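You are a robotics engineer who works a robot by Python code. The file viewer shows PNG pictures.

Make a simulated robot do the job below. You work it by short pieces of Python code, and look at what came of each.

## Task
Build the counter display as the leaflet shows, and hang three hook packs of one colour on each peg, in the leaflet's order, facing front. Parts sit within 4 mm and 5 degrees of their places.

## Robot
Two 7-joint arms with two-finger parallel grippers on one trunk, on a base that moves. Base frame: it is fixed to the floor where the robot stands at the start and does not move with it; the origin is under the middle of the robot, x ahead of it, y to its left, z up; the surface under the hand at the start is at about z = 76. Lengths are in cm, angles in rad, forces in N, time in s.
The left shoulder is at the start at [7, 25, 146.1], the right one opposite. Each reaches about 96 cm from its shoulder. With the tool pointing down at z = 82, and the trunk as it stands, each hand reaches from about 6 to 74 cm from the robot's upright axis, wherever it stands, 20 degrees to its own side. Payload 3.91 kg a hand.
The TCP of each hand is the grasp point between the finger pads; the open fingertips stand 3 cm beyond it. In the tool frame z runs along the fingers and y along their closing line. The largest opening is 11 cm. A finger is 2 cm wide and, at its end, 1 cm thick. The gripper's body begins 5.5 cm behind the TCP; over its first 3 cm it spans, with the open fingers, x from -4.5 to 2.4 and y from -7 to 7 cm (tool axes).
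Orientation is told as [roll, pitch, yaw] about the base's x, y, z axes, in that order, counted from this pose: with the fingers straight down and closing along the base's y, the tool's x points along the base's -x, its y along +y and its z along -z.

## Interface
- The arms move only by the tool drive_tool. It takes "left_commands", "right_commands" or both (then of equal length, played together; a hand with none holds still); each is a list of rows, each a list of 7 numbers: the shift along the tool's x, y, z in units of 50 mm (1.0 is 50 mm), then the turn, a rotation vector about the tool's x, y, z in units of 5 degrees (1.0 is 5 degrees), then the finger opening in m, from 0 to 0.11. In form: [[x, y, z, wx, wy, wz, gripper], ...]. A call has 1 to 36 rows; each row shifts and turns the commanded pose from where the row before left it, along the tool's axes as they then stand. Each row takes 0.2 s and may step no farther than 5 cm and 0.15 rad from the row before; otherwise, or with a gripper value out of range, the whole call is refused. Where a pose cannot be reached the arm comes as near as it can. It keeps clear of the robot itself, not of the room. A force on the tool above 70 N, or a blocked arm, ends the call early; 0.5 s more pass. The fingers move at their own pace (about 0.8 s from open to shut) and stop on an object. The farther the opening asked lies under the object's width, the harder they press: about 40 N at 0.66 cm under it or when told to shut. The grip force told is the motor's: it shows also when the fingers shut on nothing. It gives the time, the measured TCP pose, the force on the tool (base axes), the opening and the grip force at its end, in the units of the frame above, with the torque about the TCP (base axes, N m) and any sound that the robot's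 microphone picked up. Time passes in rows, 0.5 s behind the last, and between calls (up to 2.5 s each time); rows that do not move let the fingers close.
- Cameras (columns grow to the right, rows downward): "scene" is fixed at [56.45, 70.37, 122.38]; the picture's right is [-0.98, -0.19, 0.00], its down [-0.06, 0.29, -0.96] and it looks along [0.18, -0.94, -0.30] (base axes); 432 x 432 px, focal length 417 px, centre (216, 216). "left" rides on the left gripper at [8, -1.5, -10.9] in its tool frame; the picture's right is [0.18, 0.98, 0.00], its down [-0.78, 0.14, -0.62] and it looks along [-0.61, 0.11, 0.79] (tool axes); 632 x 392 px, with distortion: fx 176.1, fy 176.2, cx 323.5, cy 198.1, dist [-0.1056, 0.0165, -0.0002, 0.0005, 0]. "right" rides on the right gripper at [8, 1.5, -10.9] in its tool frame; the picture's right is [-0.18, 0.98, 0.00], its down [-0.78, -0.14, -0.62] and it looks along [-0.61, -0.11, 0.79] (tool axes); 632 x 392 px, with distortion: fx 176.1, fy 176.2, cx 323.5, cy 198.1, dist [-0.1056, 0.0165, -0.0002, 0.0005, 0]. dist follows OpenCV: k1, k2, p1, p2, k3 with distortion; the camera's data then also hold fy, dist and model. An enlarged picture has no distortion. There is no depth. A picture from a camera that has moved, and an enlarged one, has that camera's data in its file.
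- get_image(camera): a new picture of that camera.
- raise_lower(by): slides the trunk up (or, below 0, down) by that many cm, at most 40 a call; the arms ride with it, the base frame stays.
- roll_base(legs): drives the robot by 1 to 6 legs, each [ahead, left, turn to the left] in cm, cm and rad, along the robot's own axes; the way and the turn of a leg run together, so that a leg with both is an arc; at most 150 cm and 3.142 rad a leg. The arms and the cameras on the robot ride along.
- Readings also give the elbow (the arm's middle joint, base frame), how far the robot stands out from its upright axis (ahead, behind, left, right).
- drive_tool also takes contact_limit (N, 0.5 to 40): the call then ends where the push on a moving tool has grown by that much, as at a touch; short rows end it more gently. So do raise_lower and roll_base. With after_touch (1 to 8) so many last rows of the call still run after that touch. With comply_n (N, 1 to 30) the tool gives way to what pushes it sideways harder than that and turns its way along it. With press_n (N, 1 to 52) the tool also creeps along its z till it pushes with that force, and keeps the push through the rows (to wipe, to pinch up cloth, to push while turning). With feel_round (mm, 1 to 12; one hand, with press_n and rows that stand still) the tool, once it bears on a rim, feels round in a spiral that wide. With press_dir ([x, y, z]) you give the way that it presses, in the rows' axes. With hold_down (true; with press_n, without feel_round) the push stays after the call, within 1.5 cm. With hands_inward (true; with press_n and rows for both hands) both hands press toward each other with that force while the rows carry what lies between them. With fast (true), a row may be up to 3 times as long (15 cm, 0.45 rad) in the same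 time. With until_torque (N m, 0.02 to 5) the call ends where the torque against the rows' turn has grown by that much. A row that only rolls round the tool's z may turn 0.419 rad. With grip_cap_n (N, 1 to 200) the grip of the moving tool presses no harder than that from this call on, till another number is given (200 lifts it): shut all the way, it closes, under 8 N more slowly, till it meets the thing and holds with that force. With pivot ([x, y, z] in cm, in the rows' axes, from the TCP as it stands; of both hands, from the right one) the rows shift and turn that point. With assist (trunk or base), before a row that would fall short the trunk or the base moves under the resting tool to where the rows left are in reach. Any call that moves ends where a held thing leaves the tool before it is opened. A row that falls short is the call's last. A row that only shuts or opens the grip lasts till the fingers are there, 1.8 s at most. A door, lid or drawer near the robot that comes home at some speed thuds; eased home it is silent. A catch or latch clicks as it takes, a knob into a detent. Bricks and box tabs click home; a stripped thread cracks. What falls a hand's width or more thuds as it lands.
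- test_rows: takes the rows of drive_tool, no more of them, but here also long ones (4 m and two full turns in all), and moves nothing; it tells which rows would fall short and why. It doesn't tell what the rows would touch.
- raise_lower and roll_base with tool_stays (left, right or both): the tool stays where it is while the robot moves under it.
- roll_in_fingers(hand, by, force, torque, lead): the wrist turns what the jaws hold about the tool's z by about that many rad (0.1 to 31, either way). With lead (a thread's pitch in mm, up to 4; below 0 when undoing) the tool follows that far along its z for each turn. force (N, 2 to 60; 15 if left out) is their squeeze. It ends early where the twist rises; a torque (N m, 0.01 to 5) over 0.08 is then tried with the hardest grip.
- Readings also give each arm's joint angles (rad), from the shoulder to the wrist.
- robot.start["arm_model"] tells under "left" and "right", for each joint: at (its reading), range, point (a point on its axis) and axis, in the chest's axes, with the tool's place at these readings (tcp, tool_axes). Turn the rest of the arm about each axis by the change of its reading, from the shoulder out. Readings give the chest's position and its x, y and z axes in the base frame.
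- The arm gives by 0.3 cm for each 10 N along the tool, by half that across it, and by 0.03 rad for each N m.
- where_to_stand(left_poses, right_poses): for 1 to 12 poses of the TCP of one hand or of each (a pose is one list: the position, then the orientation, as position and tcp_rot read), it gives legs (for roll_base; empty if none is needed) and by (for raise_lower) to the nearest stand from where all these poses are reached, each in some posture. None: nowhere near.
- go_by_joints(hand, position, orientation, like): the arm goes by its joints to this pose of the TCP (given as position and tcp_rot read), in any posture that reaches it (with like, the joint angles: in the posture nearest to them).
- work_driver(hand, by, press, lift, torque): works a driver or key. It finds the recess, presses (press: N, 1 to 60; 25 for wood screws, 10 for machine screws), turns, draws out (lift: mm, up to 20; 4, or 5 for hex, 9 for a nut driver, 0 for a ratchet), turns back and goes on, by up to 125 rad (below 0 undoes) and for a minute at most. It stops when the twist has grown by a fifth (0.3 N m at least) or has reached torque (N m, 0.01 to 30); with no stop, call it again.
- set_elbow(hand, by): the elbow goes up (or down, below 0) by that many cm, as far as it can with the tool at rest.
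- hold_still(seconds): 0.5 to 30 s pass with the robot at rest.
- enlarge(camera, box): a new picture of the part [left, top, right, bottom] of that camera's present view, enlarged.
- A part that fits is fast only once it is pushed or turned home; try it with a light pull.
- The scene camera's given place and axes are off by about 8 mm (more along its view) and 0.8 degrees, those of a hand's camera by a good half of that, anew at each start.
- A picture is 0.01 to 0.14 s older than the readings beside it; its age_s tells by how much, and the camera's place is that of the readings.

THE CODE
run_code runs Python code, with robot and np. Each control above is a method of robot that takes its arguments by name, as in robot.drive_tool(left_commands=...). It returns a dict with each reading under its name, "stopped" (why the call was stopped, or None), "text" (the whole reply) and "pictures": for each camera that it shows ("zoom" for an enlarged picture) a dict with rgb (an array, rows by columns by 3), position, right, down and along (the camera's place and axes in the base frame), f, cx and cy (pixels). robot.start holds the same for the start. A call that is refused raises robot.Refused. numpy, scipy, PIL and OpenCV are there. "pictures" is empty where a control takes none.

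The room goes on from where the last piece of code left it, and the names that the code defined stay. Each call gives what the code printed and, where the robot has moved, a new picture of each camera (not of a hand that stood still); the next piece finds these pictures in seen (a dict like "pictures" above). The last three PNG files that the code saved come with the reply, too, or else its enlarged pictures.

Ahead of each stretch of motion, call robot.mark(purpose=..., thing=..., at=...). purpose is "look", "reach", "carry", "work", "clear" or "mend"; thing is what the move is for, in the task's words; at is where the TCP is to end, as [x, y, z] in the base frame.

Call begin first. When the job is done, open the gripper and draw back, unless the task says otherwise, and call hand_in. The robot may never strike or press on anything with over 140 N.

Request:
begin()

```text
The code runs in /workdir/runs/start0.
t: 0.0
left_position: [49.99, -1.55, 101.01]
left_tcp_rot: [0.002, 0.002, 0.0]
left_contact_force: [0.0, -0.3, 0.9]
left_torque: [-0.01, -0.01, -0.02]
left_finger_gap: 11.01
left_grip_force: 0.0
left_joint angles: [0.513, 0.094, -0.894, 1.599, 0.466, -1.841, 0.939]
left_elbow: [27.57, 27.14, 111.69]
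right_position: [43.34, -45.2, 100.96]
right_tcp_rot: [0.001, 0.001, 0.001]
right_contact_force: [0.8, 0.5, -0.9]
right_torque: [-0.01, 0.0, 0.06]
right_finger_gap: 10.99
right_grip_force: 0.2
right_joint angles: [0.066, 0.131, 0.445, 1.881, 0.098, -1.995, -0.414]
right_elbow: [11.47, -31.19, 106.83]
trunk travel left (down, up): [-89.6, 4.4]
robot x, y, heading: [0.09, 0.17, 0.004]
stands out: [55.5, 29.0, 34.5, 52.2]
chest position: [0.55, -0.09, 146.06]
chest axes: [[1.0, 0.0, -0.0028], [0.0, 1.0, 0.001], [0.0028, -0.001, 1.0]]
at 0 s; pictures: scene, right, left
```

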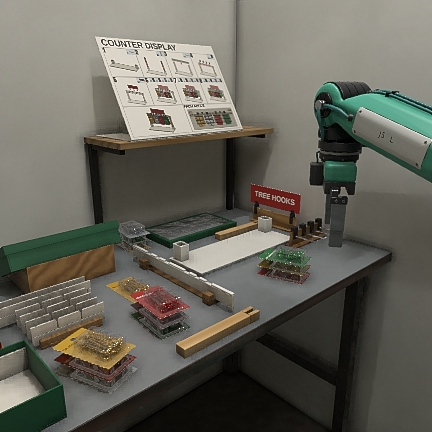

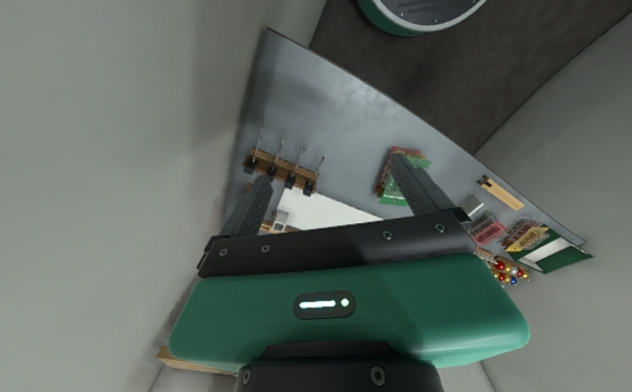

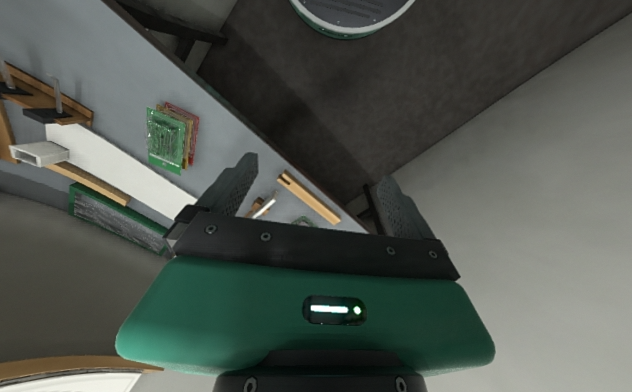

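```python
import numpy as np, cv2, pickle
from PIL import Image
def save(p,name):
    Image.fromarray(np.asarray(p['rgb']).astype(np.uint8)).save(name)
print(robot.start.keys())
for k,v in robot.start['pictures'].items():
    print(k,{a:b for a,b in v.items() if a!='rgb'}, v['rgb'].shape)
print(robot.start['arm_model'])
r=robot.enlarge(camera='scene',box=[90,25,250,145])
print(r['text']); p=r['pictures']['zoom']; print(p['rgb'].shape,{a:b for a,b in p.items() if a!='rgb'})
```

```text
dict_keys(['stopped', 'text', 't', 'left_position', 'left_tcp_rot', 'left_contact_force', 'left_torque', 'left_finger_gap', 'left_grip_force', 'left_joint angles', 'left_elbow', 'right_position', 'right_tcp_rot', 'right_contact_force', 'right_torque', 'right_finger_gap', 'right_grip_force', 'right_joint angles', 'right_elbow', 'trunk travel left (down, up)', 'robot x, y, heading', 'stands out', 'chest position', 'chest axes', 'pictures', 'arm_model'])
scene {'position': array([ 56.45,  70.37, 122.38]), 'right': array([-0.9821, -0.1881,  0.    ]), 'down': array([-0.0557,  0.2907, -0.9552]), 'along': array([ 0.1797, -0.9381, -0.296 ]), 'f': 416.7, 'cx': 216.0, 'cy': 216.0, 'age_s': 0.035} (432, 432, 3)
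right {'position': array([ 35.4 , -43.78, 112.07]), 'right': array([0.1784, 0.9839, 0.0015]), 'down': array([ 0.7762, -0.1416,  0.6143]), 'along': array([ 0.6047, -0.1084, -0.789 ]), 'f': 176.1, 'cx': 323.5, 'cy': 198.1, 'fy': 176.2, 'dist': array([-0.1056,  0.0165, -0.0002,  0.0005,  0.    ]), 'model': 'radial', 'age_s': 0.03} (392, 632, 3)
left {'position': array([ 42.11,  -3.05, 111.84]), 'right': array([-0.1779,  0.984 ,  0.0012]), 'down': array([0.777 , 0.1397, 0.6139]), 'along': array([ 0.6039,  0.1101, -0.7894]), 'f': 176.1, 'cx': 323.5, 'cy': 198.1, 'fy': 176.2, 'dist': array([-0.1056,  0.0165, -0.0002,  0.0005,  0.    ]), 'model': 'radial', 'age_s': 0.024} (392, 632, 3)
{'left': {'at': [0.51278, 0.09407, -0.89326, 1.59872, 0.46548, -1.84132, 0.93986], 'range': [[-1.15192, 2.96706], [-0.40143, 2.56563], [-2.56563, 2.56563], [0.03491, 2.51327], [-2.86234, 2.86234], [-2.00713, 2.00713], [-3.00197, 3.00197]], 'point': [[6.59, 17.58, 0.03], [6.59, 25.14, 0.03], [12.48, 26.26, -10.37], [27.38, 27.32, -34.13], [35.12, 18.25, -32.65], [49.4, -1.32, -25.85], [49.42, -1.32, -31.35]], 'axis': [[0.0, -1.0, 0.001], [0.87, 0.0005, 0.4931], [-0.4909, -0.0932, 0.8662], [-0.6488, -0.6245, -0.4348], [-0.5675, 0.7777, -0.2703], [-0.8073, -0.5902, -0.0031], [-0.0044, 0.0008, 1.0]], 'slides': [False, False, False, False, False, False, False], 'tcp': [49.48, -1.33, -44.85], 'tool_axes': [[-1.0, -0.0003, -0.0044], [-0.0003, 1.0, -0.0008], [0.0044, -0.0008, -1.0]]}, 'right': {'at': [0.06667, 0.1302, 0.44488, 1.88077, 0.09791, -1.99456, -0.41417], 'range': [[-1.15192, 2.96706], [-0.40143, 2.56563], [-2.56563, 2.56563], [0.03491, 2.51327], [-2.86234, 2.86234], [-2.00713, 2.00713], [-3.00197, 3.00197]], 'point': [[6.59, -17.3, 0.07], [6.59, -24.86, 0.08], [7.41, -26.43, -11.79], [11.13, -30.95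, -39.25], [21.67, -35.79, -36.15], [42.63, -45.01, -25.71], [42.65, -45.01, -31.21]], 'axis': [[0.0, -1.0, 0.001], [-0.9976, -0.0001, -0.0695], [0.0689, -0.1308, -0.989], [-0.4375, -0.8949, 0.0879], [0.8328, -0.3664, 0.4149], [-0.4023, -0.9155, -0.001], [0.0041, -0.0007, -1.0]], 'slides': [False, False, False, False, False, False, False], 'tcp': [42.7, -45.02, -44.71], 'tool_axes': [[-1.0, -0.0002, -0.0041], [-0.0002, 1.0, -0.0008], [0.0041, -0.0007, -1.0]]}}
2.70 times; it has an f, cx and cy of its own
(432, 432, 3) {'position': array([ 56.45,  70.37, 122.38]), 'right': array([-0.9821, -0.1881,  0.    ]), 'down': array([-0.0557,  0.2907, -0.9552]), 'along': array([ 0.1797, -0.9381, -0.296 ]), 'f': 1125.1, 'cx': 340.2, 'cy': 569.7, 'age_s': 0.035}
at 0 s; pictures: 002_zoom.png
```

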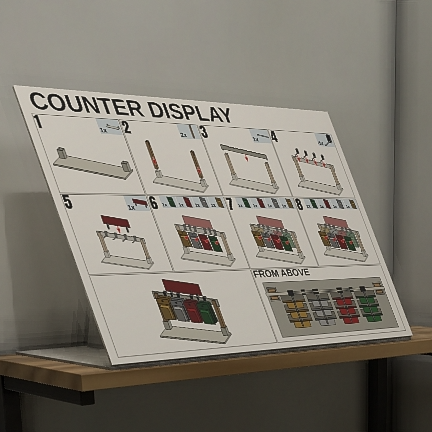

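```python
def zoom(cam,box,name=None,up=2):
    r=robot.enlarge(camera=cam,box=list(box))
    p=r['pictures']['zoom']
    if name:
        im=Image.fromarray(np.asarray(p['rgb']).astype(np.uint8))
        if up!=1: im=im.resize((im.width*up,im.height*up),Image.LANCZOS)
        im.save(name)
    return p
z1=zoom('scene',[98,45,170,117],'a.png')
z2=zoom('scene',[158,45,230,117],'b.png')
z3=zoom('scene',[175,80,247,152],'c.png')
```

```text
at 0 s; pictures: a.png, b.png, c.png
```

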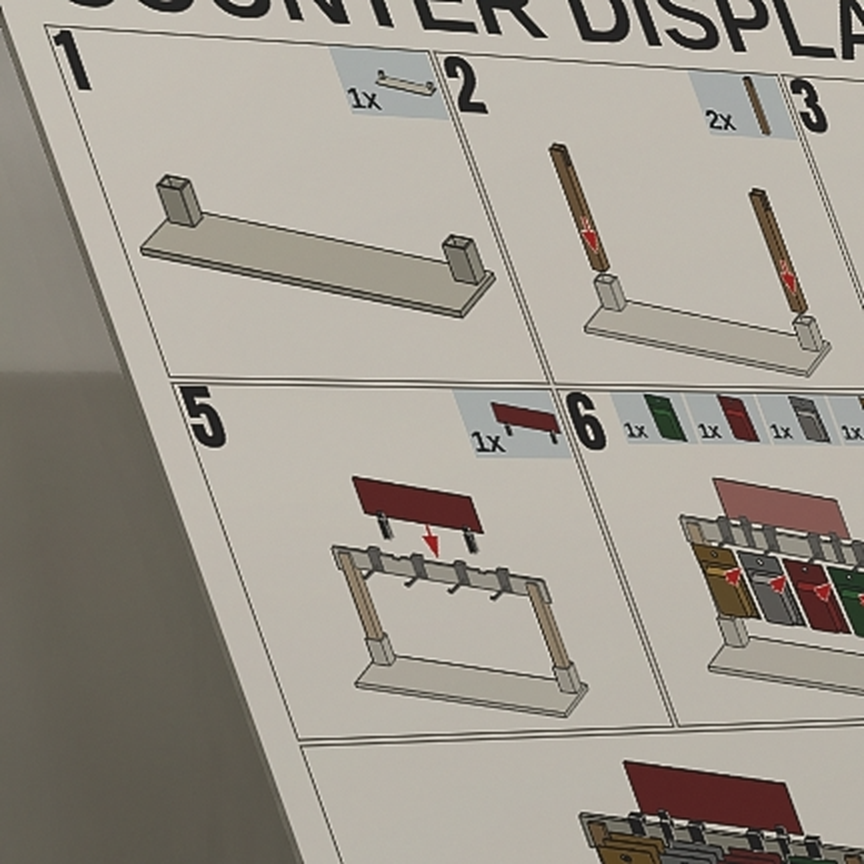

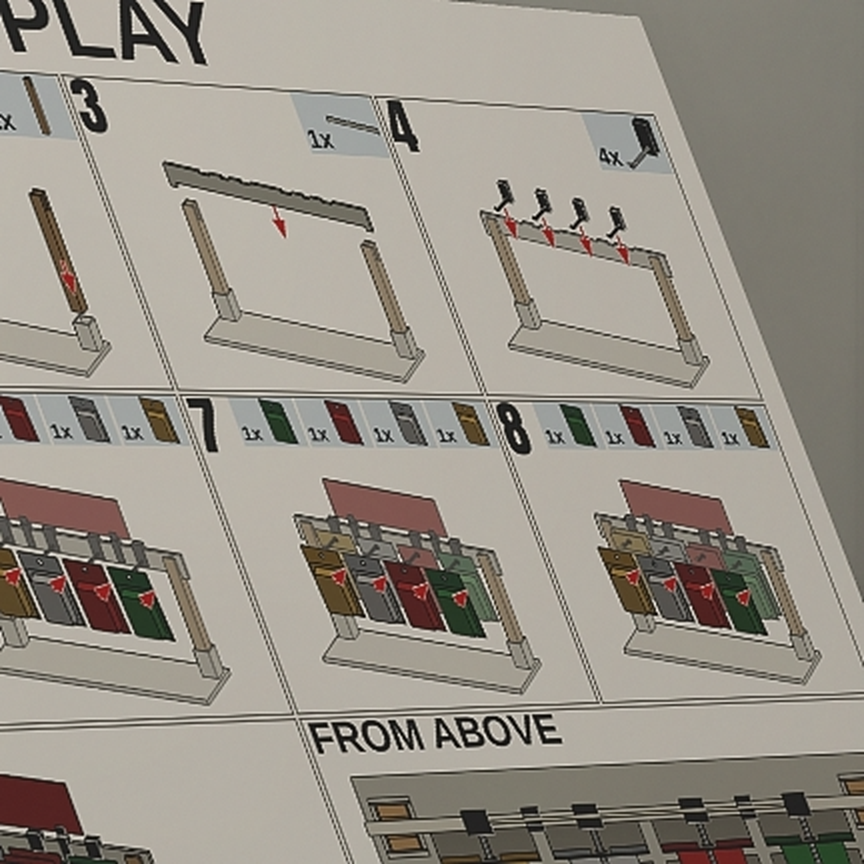

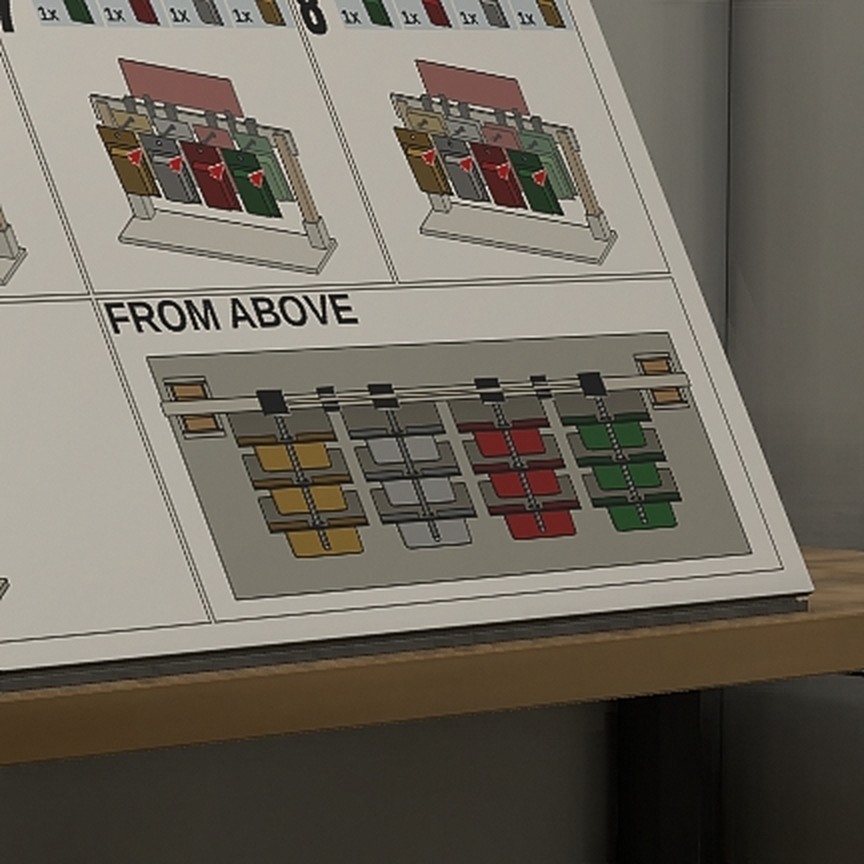

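```python
z4=zoom('scene',[125,80,197,152],'a.png')
z5=zoom('scene',[215,165,335,285],'b.png')
z6=zoom('scene',[110,200,250,340],'c.png')
```

```text
at 0 s; pictures: a.png, b.png, c.png
```

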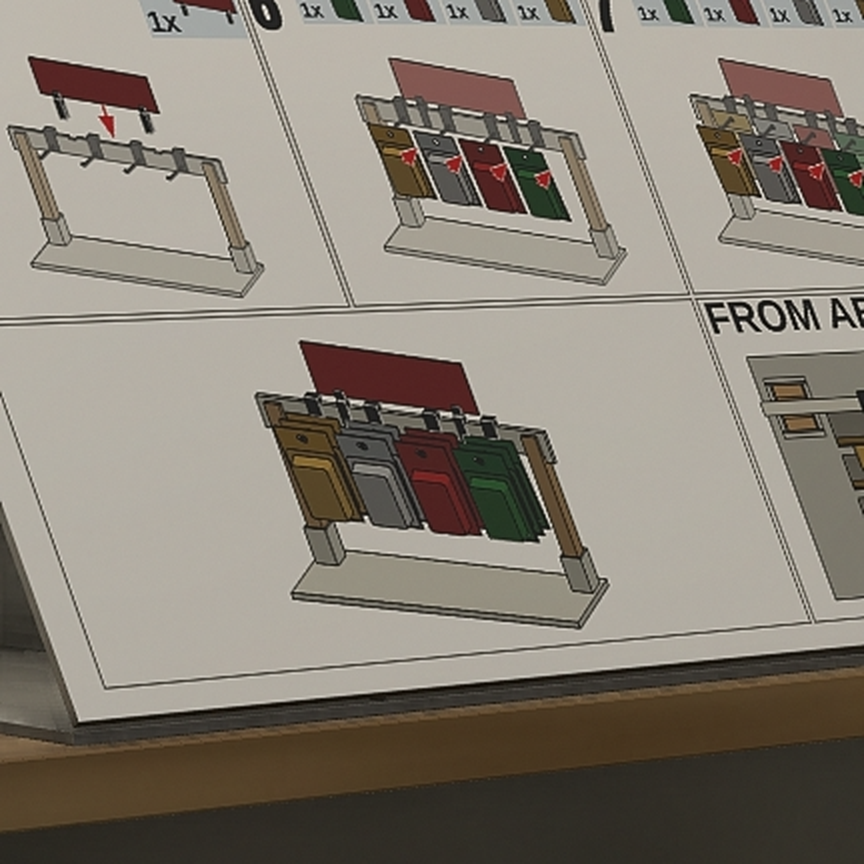

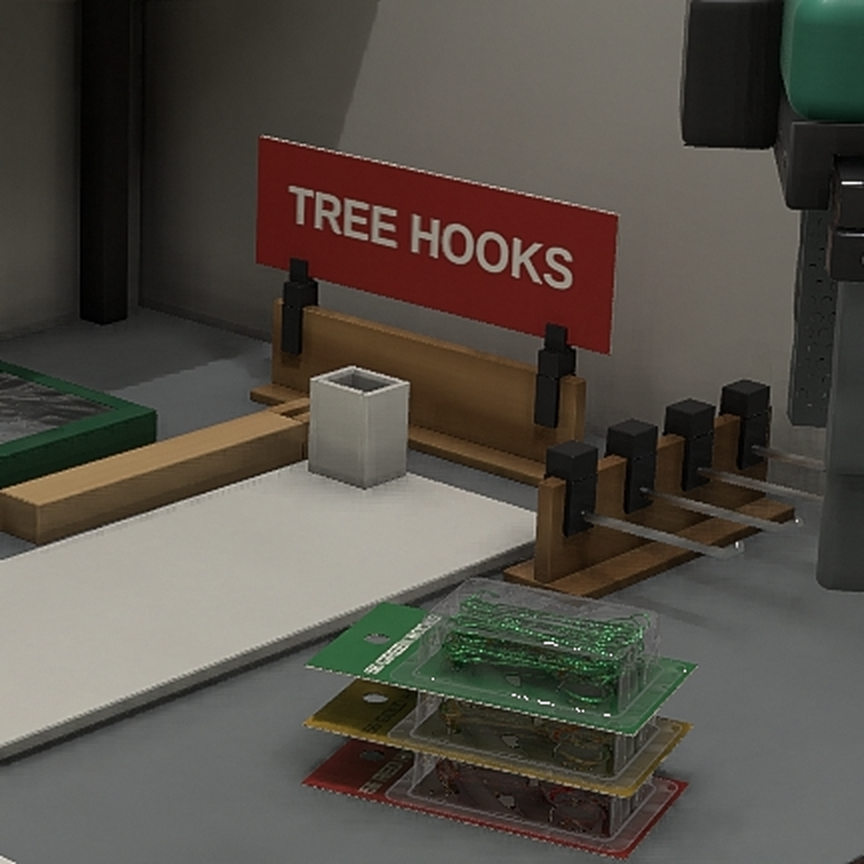

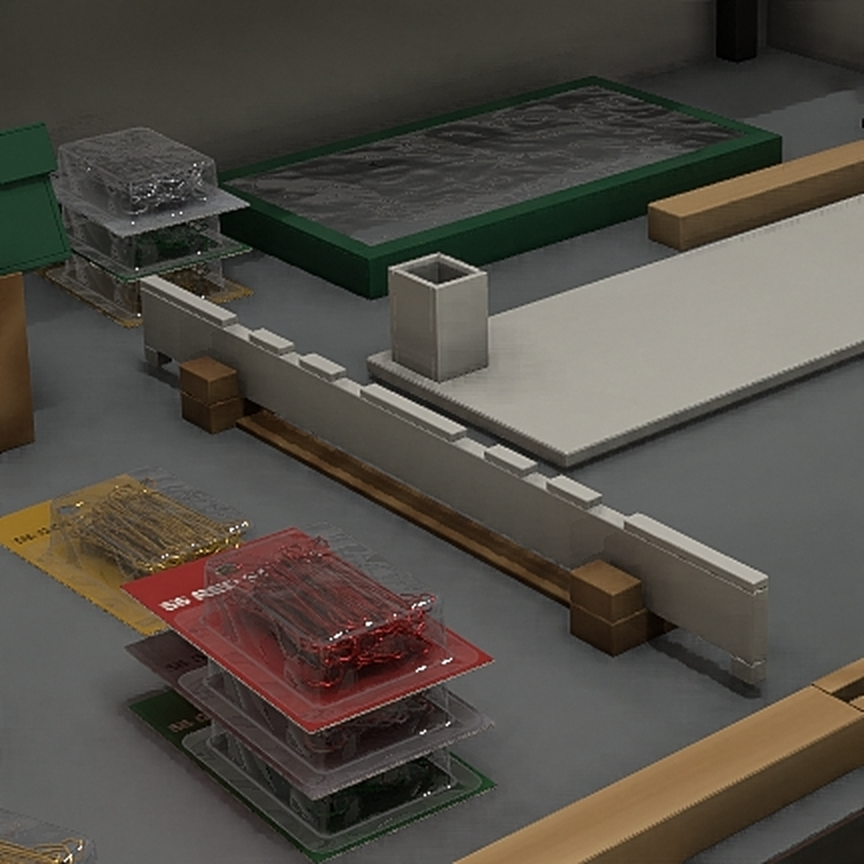

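```python
z7=zoom('scene',[0,210,200,410],'a.png')
z8=zoom('scene',[165,275,275,385],'b.png')
z9=zoom('scene',[265,190,337,262],'c.png')
```

```text
at 0 s; pictures: a.png, b.png, c.png
```

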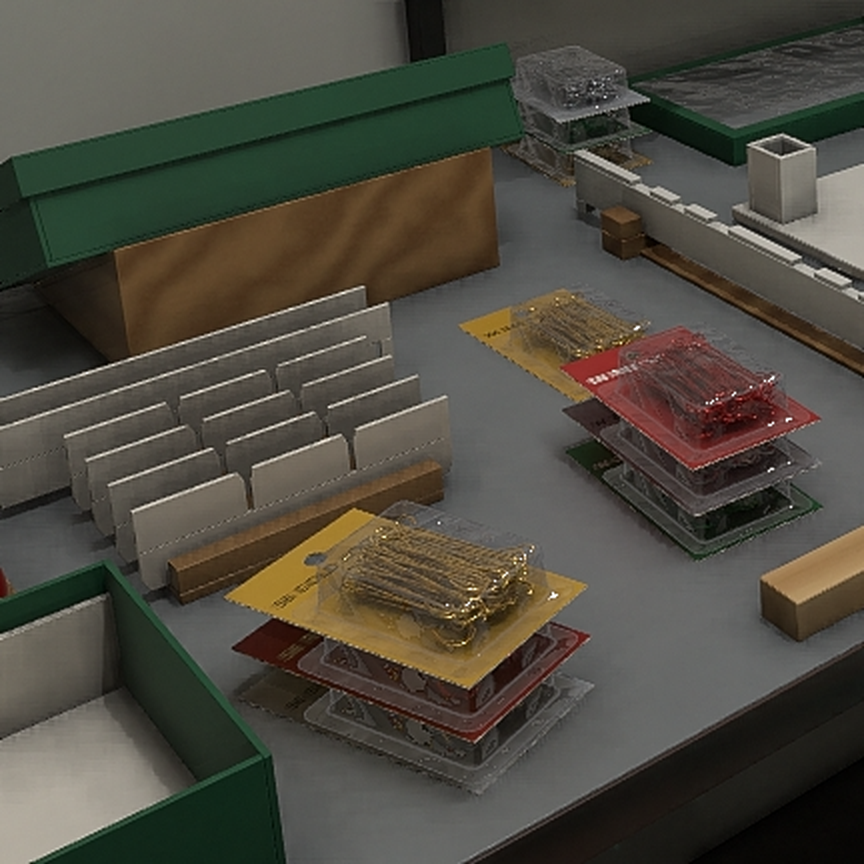

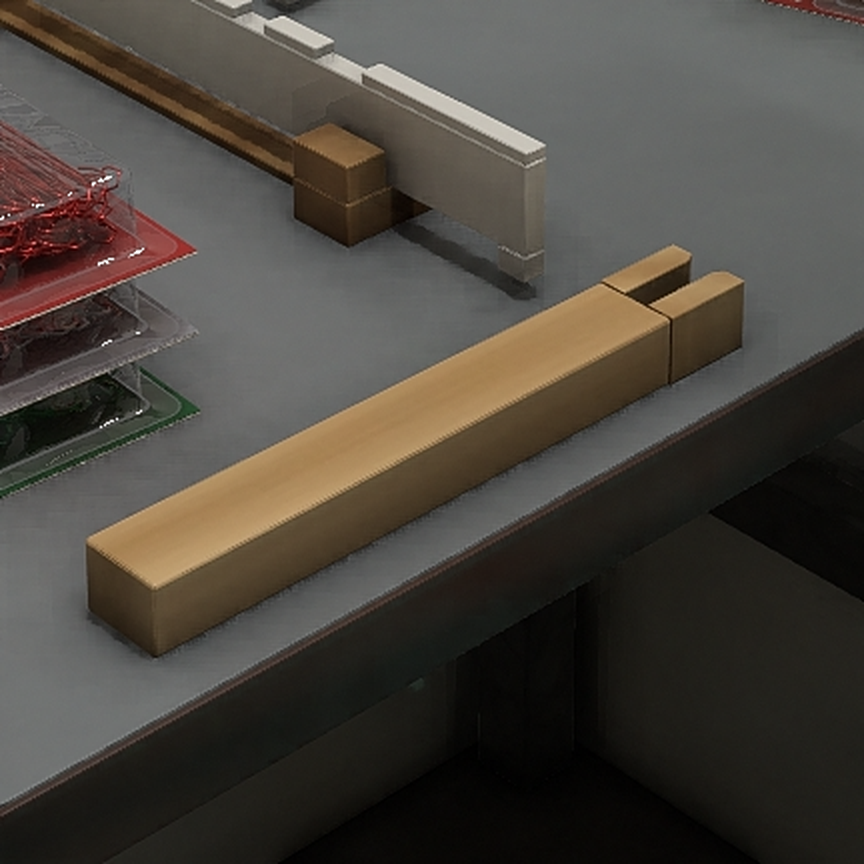

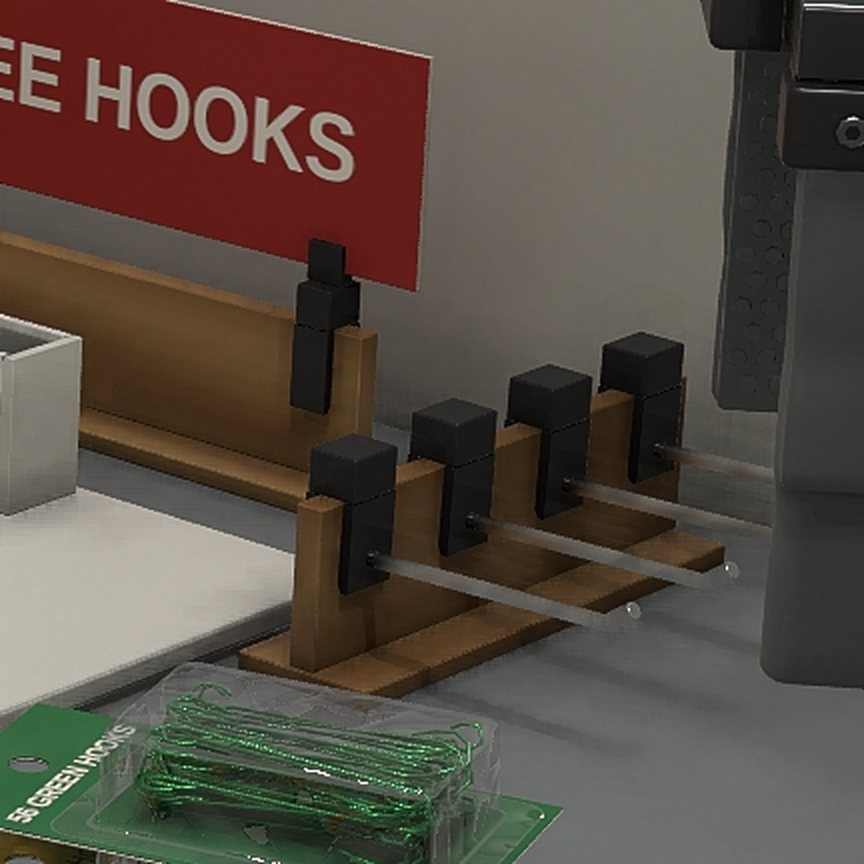

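```python
from scipy.spatial.transform import Rotation as Rot
from scipy.optimize import least_squares
np.set_printoptions(precision=2,suppress=True,linewidth=150)
def ray(p,u,v):
    if 'dist' in p and p.get('dist') is not None and np.any(np.asarray(p['dist'])!=0):
        K=np.array([[p['f'],0,p['cx']],[0,p.get('fy',p['f']),p['cy']],[0,0,1.]])
        xy=cv2.undistortPointsIter(np.array([[[u,v]]],float),K,np.array(p['dist'],float),None,None,(3,100,1e-9))[0,0]
    else:
        xy=[(u-p['cx'])/p['f'],(v-p['cy'])/p.get('fy',p['f'])]
    d=xy[0]*np.array(p['right'])+xy[1]*np.array(p['down'])+np.array(p['along'])
    return np.array(p['position'],float),d/np.linalg.norm(d)
def onz(p,u,v,z):
    o,d=ray(p,u,v); return o+d*(z-o[2])/d[2]
def onplane(p,u,v,P,n):
    o,d=ray(p,u,v); return o+d*np.dot(np.array(P)-o,n)/np.dot(d,n)
def proj(p,X):
    X=np.atleast_2d(np.array(X,float))-np.array(p['position'])
    z=X@np.array(p['along']); x=X@np.array(p['right'])/z; y=X@np.array(p['down'])/z
    if 'dist' in p and p.get('dist') is not None:
        k1,k2,p1,p2,k3=p['dist']; r2=x*x+y*y; s=1+k1*r2+k2*r2*r2+k3*r2**3
        x,y=x*s+2*p1*x*y+p2*(r2+2*x*x), y*s+p1*(r2+2*y*y)+2*p2*x*y
    return np.stack([p['f']*x+p['cx'],p.get('fy',p['f'])*y+p['cy']],-1)
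def tri(*obs):
    A=np.zeros((3,3));b=np.zeros(3);rs=[]
    for p,u,v in obs:
        o,d=ray(p,u,v);M=np.eye(3)-np.outer(d,d);A+=M;b+=M@o;rs.append((o,M))
    X=np.linalg.solve(A,b)
    return X,[round(float(np.linalg.norm(M@(X-o))),2) for o,M in rs]
S0=robot.start['pictures']
for n,(u,v) in dict(tablecorner=(391,252),edge=(40,431),post1a=(184,358),post1b=(259,318),base_fl=(202,275),base_bl=(169,261),green=(283,280),red=(163,330),gold=(100,380),silver=(135,250),gold1=(130,295),pegs1=(295,248),pegs2=(325,238),hdr=(250,222),railN=(233,310),railF=(134,260),shelfL=(120,148),shelfR=(272,132)).items():
    print(n,onz(S0['scene'],u,v,76))
zr1=zoom('right',[225,110,385,250],'a.png')
zl1=zoom('left',[0,50,220,260],'b.png')
zr2=zoom('right',[440,150,600,300],'c.png')
```

```text
tablecorner [ 27.34 -51.18  76.  ]
edge [89.71 28.7  76.  ]
post1a [74.07  8.83 76.  ]
post1b [62.12 -7.22 76.  ]
base_fl [ 78.48 -25.42  76.  ]
base_bl [ 89.5  -32.52  76.  ]
green [ 57.84 -26.4   76.  ]
red [80.53  0.91 76.  ]
gold [86.21 17.13 76.  ]
silver [101.85 -38.51  76.  ]
gold1 [ 92.6  -11.69  76.  ]
pegs1 [ 55.1 -49.1  76. ]
pegs2 [ 45.72 -59.76  76.  ]
hdr [ 71.24 -71.76  76.  ]
railN [67.97 -9.45 76.  ]
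railF [ 99.35 -31.35  76.  ]
shelfL [ 193.83 -241.49   76.  ]
shelfR [  82.88 -387.83   76.  ]
at 0 s; pictures: a.png, b.png, c.png
```

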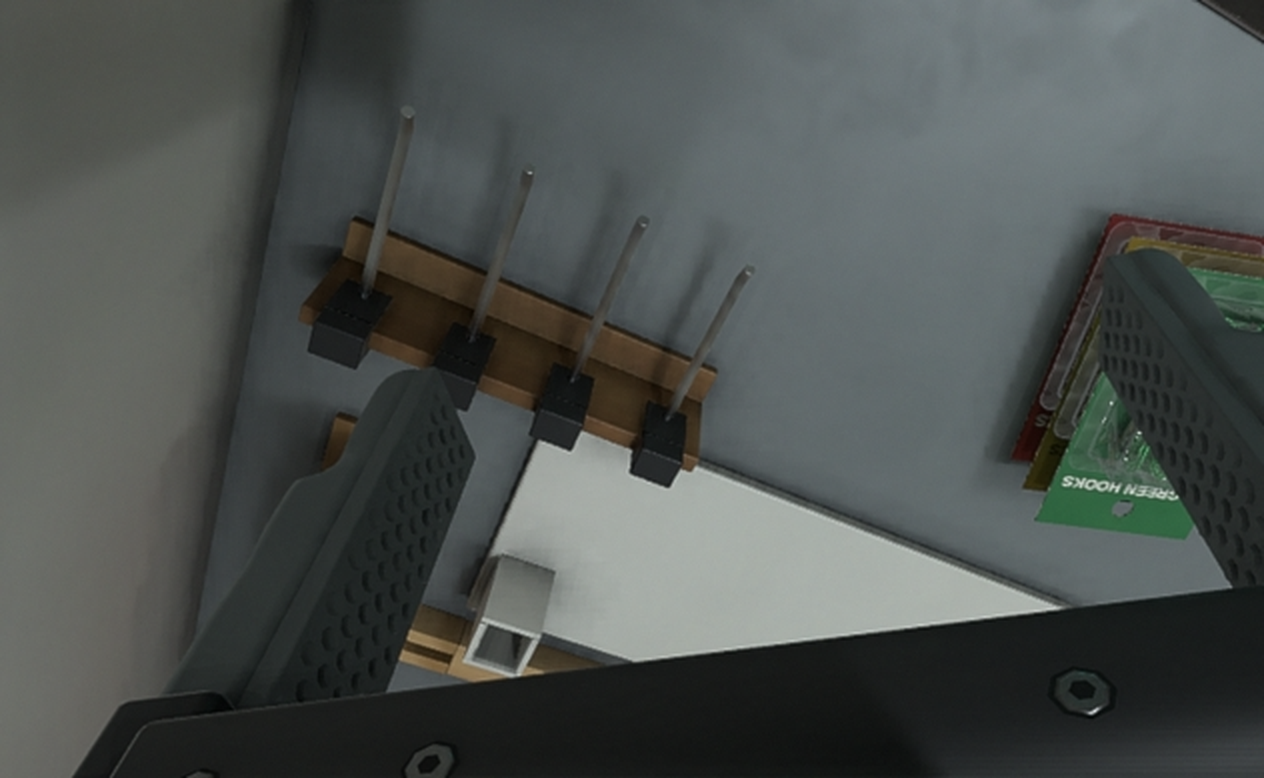

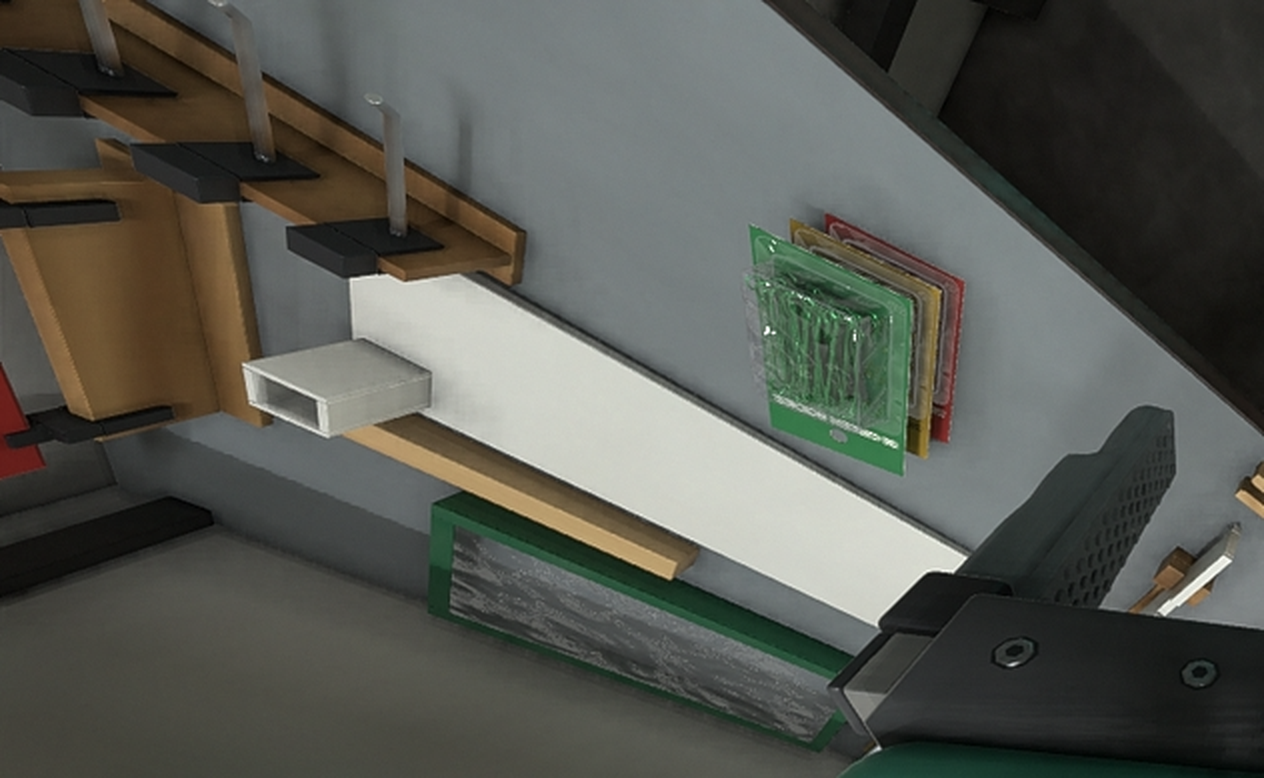

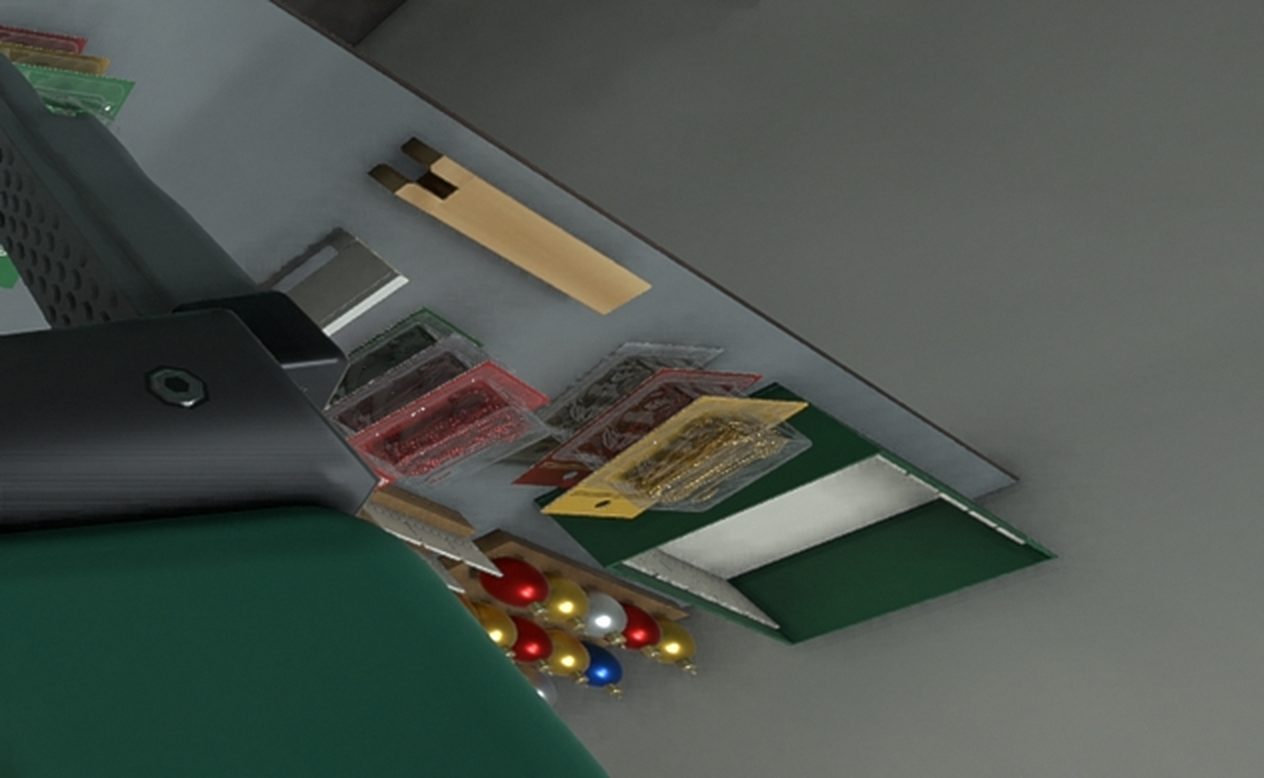

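```python
th=np.radians(-38.0)
U=np.array([np.cos(th),np.sin(th),0]);V=np.array([-np.sin(th),np.cos(th),0]);Z=np.array([0,0,1.])
TB=np.stack([U,V,Z],1)  # table->base
def T(X): return np.asarray(X)@TB
def B(X): return np.asarray(X)@TB.T
def ortho(p,z,ur,vr,s=8):
    us=np.arange(ur[1],ur[0],-1/s); vs=np.arange(vr[1],vr[0],-1/s)
    uu,vv=np.meshgrid(us,vs,indexing='ij')
    P=B(np.stack([uu.ravel(),vv.ravel(),np.full(uu.size,z)],1))
    q=proj(p,P).reshape(len(us),len(vs),2).astype(np.float32)
    X=P-p['position']; dz=X@p['along']; rr=np.hypot(X@p['right'],X@p['down'])/dz
    bad=((dz<0)|(rr>2.6)).reshape(len(us),len(vs)); q[bad]=-10
    im=cv2.remap(np.asarray(p['rgb']).astype(np.uint8),q[...,0]-0.5,q[...,1]-0.5,cv2.INTER_CUBIC)
    step=10 if s<15 else (5 if s<30 else 1)
    for u in range(int(np.ceil(ur[0]/step))*step,int(ur[1])+1,step):
        y=int(round((ur[1]-u)*s)); cv2.line(im,(0,y),(12,y),(255,255,0),1); cv2.putText(im,str(u),(14,y+4),0,0.4,(255,255,0),1)
    for v in range(int(np.ceil(vr[0]/step))*step,int(vr[1])+1,step):
        x=int(round((vr[1]-v)*s)); cv2.line(im,(x,0),(x,12),(255,255,0),1); cv2.putText(im,str(v),(x-8,24),0,0.4,(255,255,0),1)
    return im
Image.fromarray(ortho(S0['scene'],76,(45,130),(-35,100),8)).save('a.png')
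Image.fromarray(ortho(S0['right'],0,(-60,100),(-70,150),4)).save('b.png')
Image.fromarray(ortho(S0['left'],0,(-60,100),(-70,150),4)).save('c.png')
for (u,v) in [(310,48),(328,0)]: print(T(onz(S0['right'],u,v,0)))
for (u,v) in [(268,27),(225,215),(592,255)]: print(T(onz(S0['right'],u,v,76)))
for (u,v) in [(200,72),(238,0),(360,190),(632,10)]: print(T(onz(S0['left'],u,v,0)))
```

```text
[ 49.59 -23.09   0.  ]
[ 28.47 -24.11   0.  ]
[ 53.51 -23.26  76.  ]
[ 98.53 -22.11  76.  ]
[ 52.55 121.94  76.  ]
[ 85.03 -23.29   0.  ]
[ 44.85 -25.25   0.  ]
[ 66.32 101.51   0.  ]
[-88.03 101.47   0.  ]
at 0 s; pictures: a.png, b.png, c.png
```

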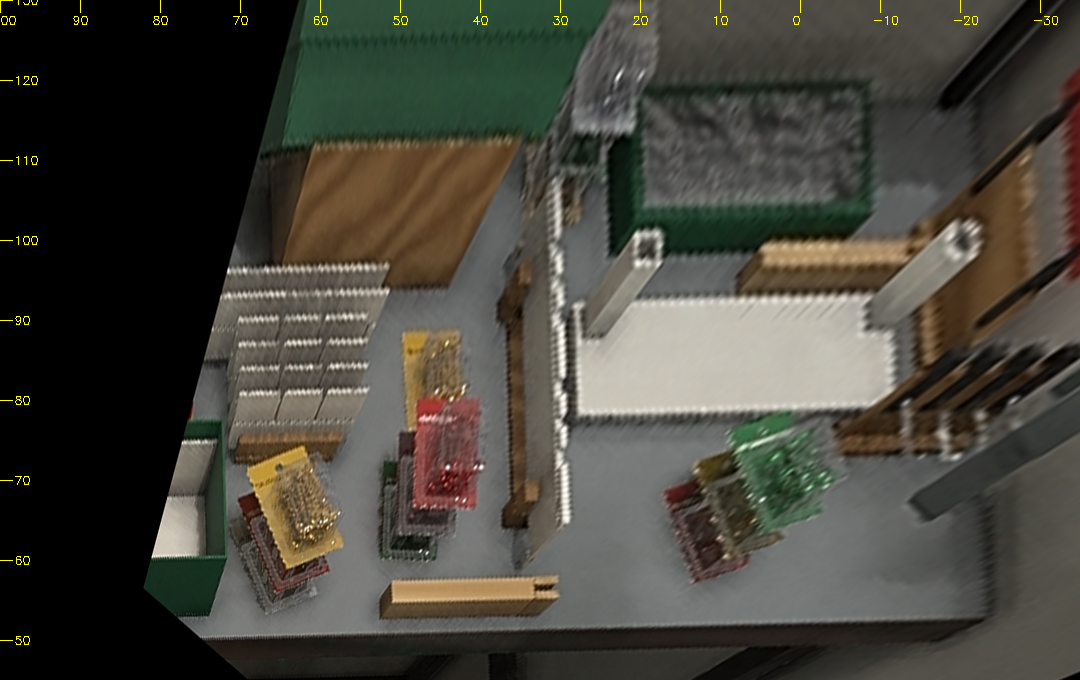

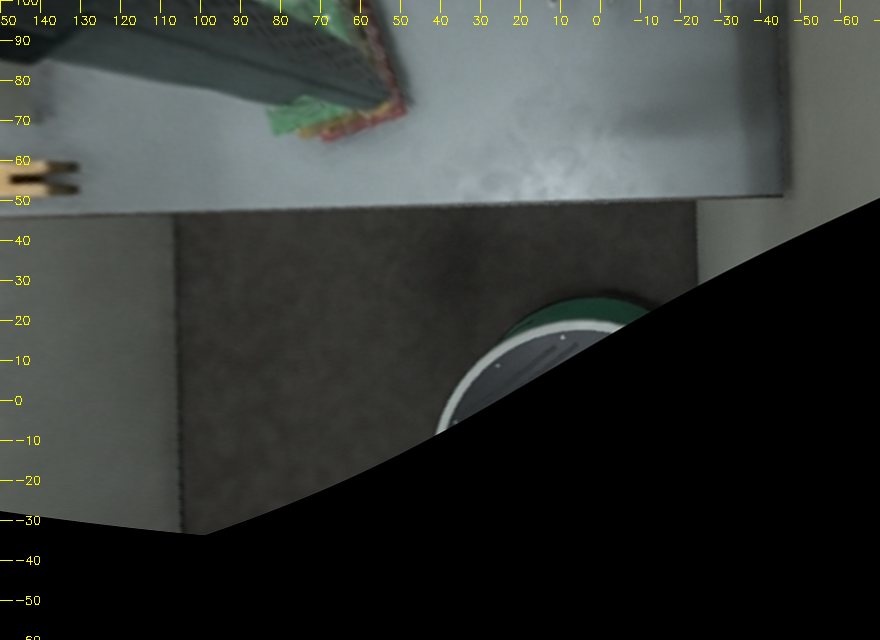

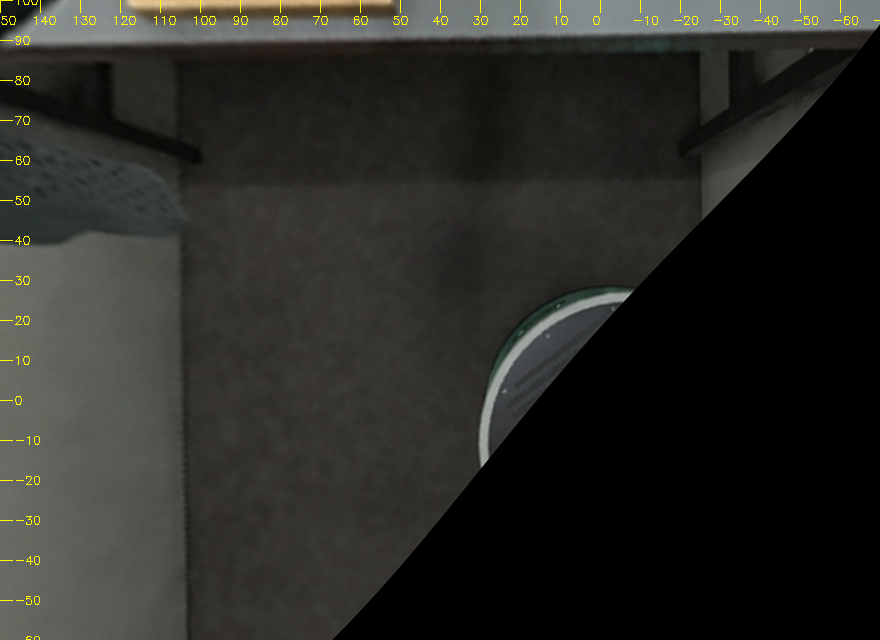

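```python
pr=S0['right']; pl=S0['left']; ps=S0['scene']
for (u,v) in [(0,0),(100,0),(200,0),(300,0),(0,100),(0,200),(0,391),(160,350),(160,391)]:
    print((u,v),T(onplane(pr,u,v,B([0,-24.5,0]),V)))
for (u,v) in [(431,0),(431,200),(431,431),(238,50)]:
    print('scene',(u,v),T(onplane(ps,u,v,B([0,-24.5,0]),V)))
im=np.asarray(pr['rgb']).astype(np.uint8)
Image.fromarray(im).resize((1264,784),Image.LANCZOS).save('a.png')
Image.fromarray(np.asarray(pl['rgb']).astype(np.uint8)).resize((1264,784),Image.LANCZOS).save('b.png')
Image.fromarray(np.asarray(ps['rgb']).astype(np.uint8)).resize((1080,1080),Image.LANCZOS).save('c.png')
```

```text
(0, 0) [ 58.63 -24.5  102.66]
(100, 0) [ 57.25 -24.5   99.72]
(200, 0) [ 54.81 -24.5   91.94]
(300, 0) [ 44.32 -24.5   54.39]
(0, 100) [ 61.87 -24.5  104.36]
(0, 200) [ 66.25 -24.5  106.3 ]
(0, 391) [ 80.75 -24.5  111.44]
(160, 350) [121.42 -24.5  105.94]
(160, 391) [160.68 -24.5  113.13]
scene (431, 0) [ 51.96 -24.5  142.81]
scene (431, 200) [ 44.62 -24.5   93.35]
scene (431, 431) [ 34.28 -24.5   23.66]
scene (238, 50) [120.06 -24.5  135.38]
at 0 s; pictures: a.png, b.png, c.png
```

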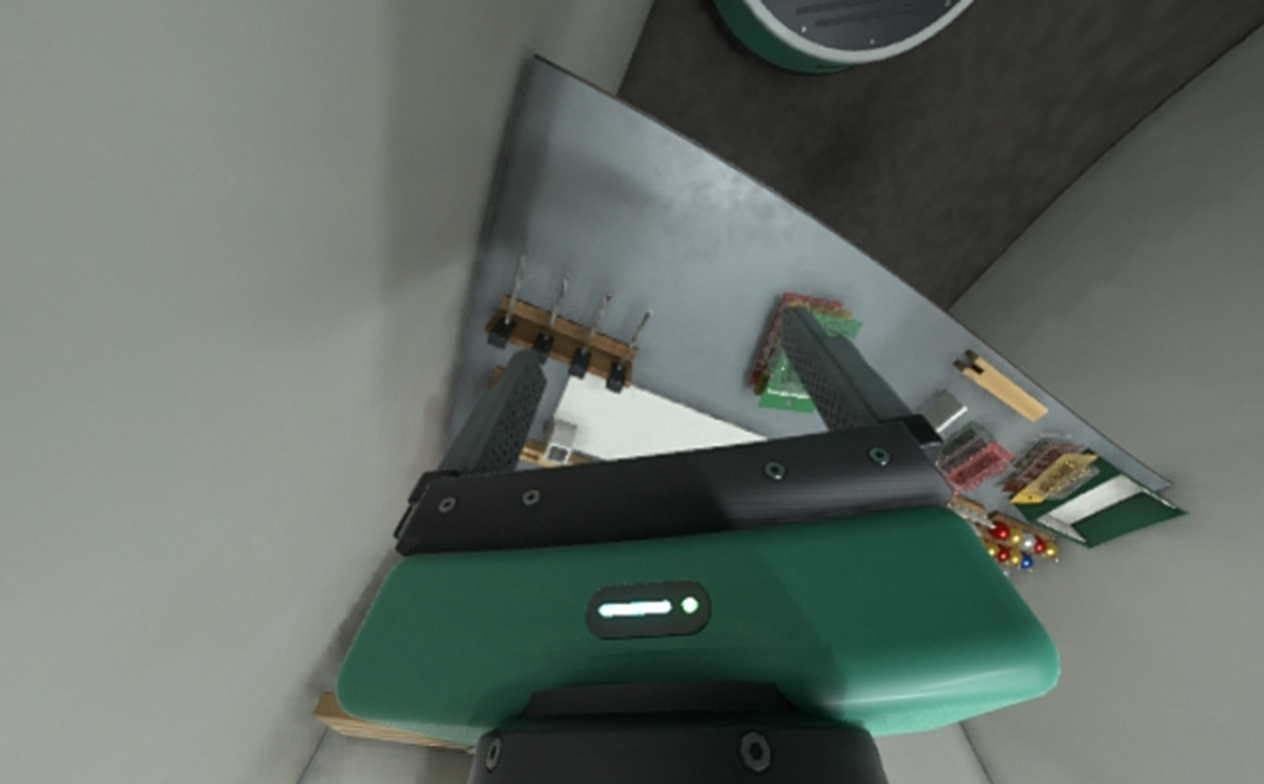

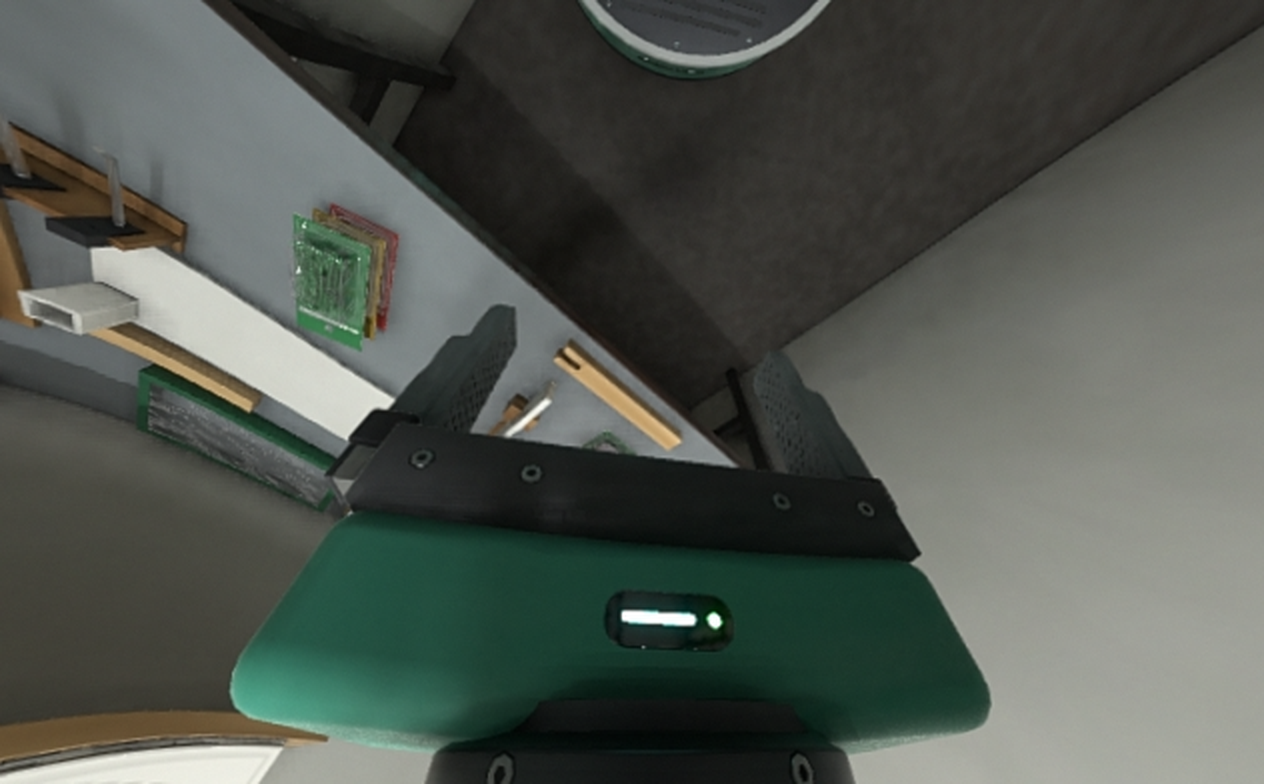

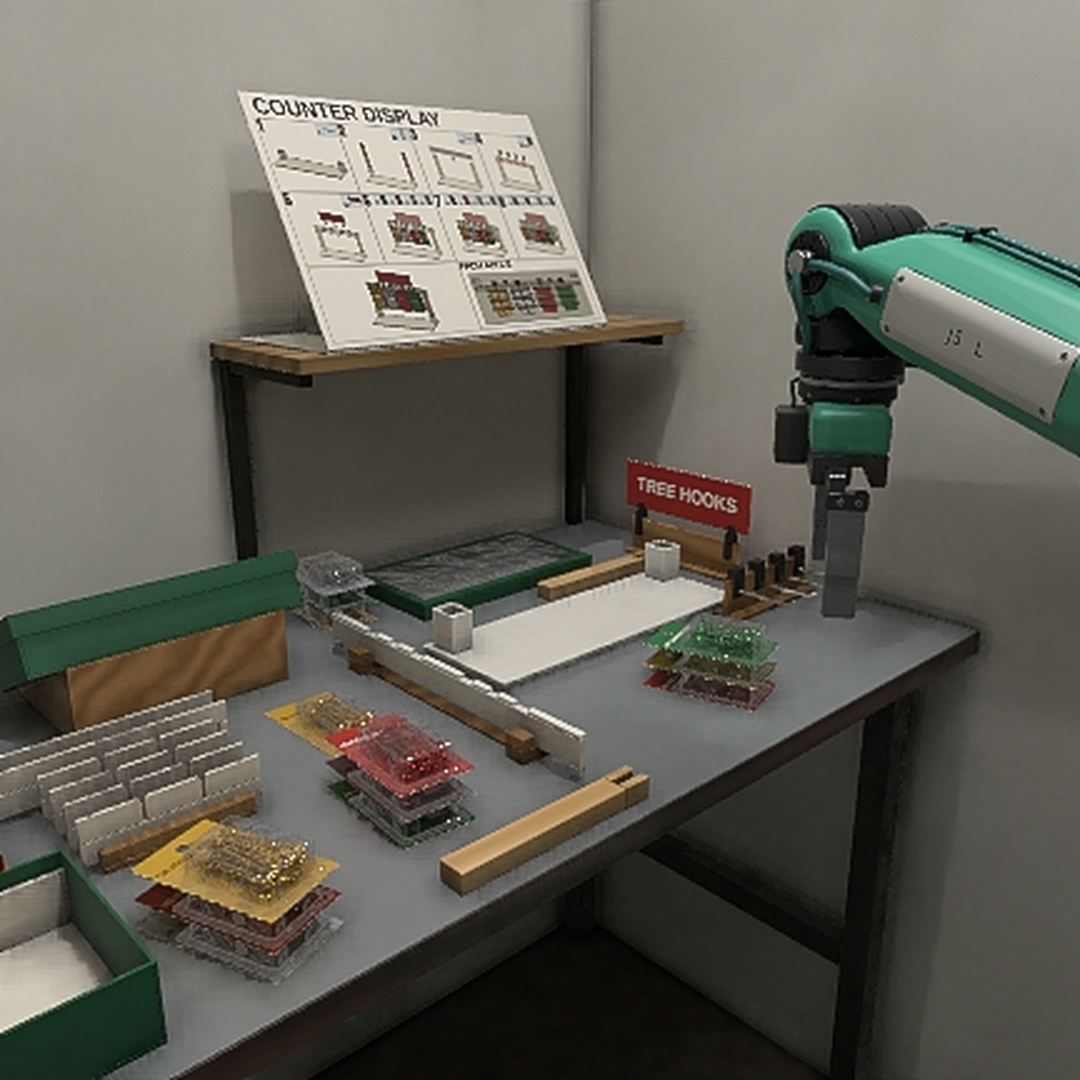

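```python
PIC={}
STATE={'r':robot.start}
def zoomc(cam,c,name,fac=6,up=2,key=None):
    W,H=(432,432) if cam=='scene' else (632,392)
    w,h=W/fac,H/fac
    x0=min(max(c[0]-w/2,0),W-w); y0=min(max(c[1]-h/2,0),H-h)
    p=zoom(cam,[x0,y0,x0+w,y0+h],name,up)
    p['cam']=cam; p['up']=up
    if key: PIC[key]=p
    return p
zoomc('scene',(195,255),'a.png',key='s1')
zoomc('scene',(285,232),'b.png',key='s2')
zoomc('scene',(218,330),'c.png',fac=4.5,key='s3')
for k in ['s1','s2','s3']: print({a:b for a,b in PIC[k].items() if a in('f','cx','cy')})
```

```text
{'f': 2500.3, 'cx': 342.0, 'cy': -18.0}
{'f': 2500.3, 'cx': -198.0, 'cy': 120.0}
{'f': 1875.2, 'cx': 207.0, 'cy': -297.0}
at 0 s; pictures: a.png, b.png, c.png
```

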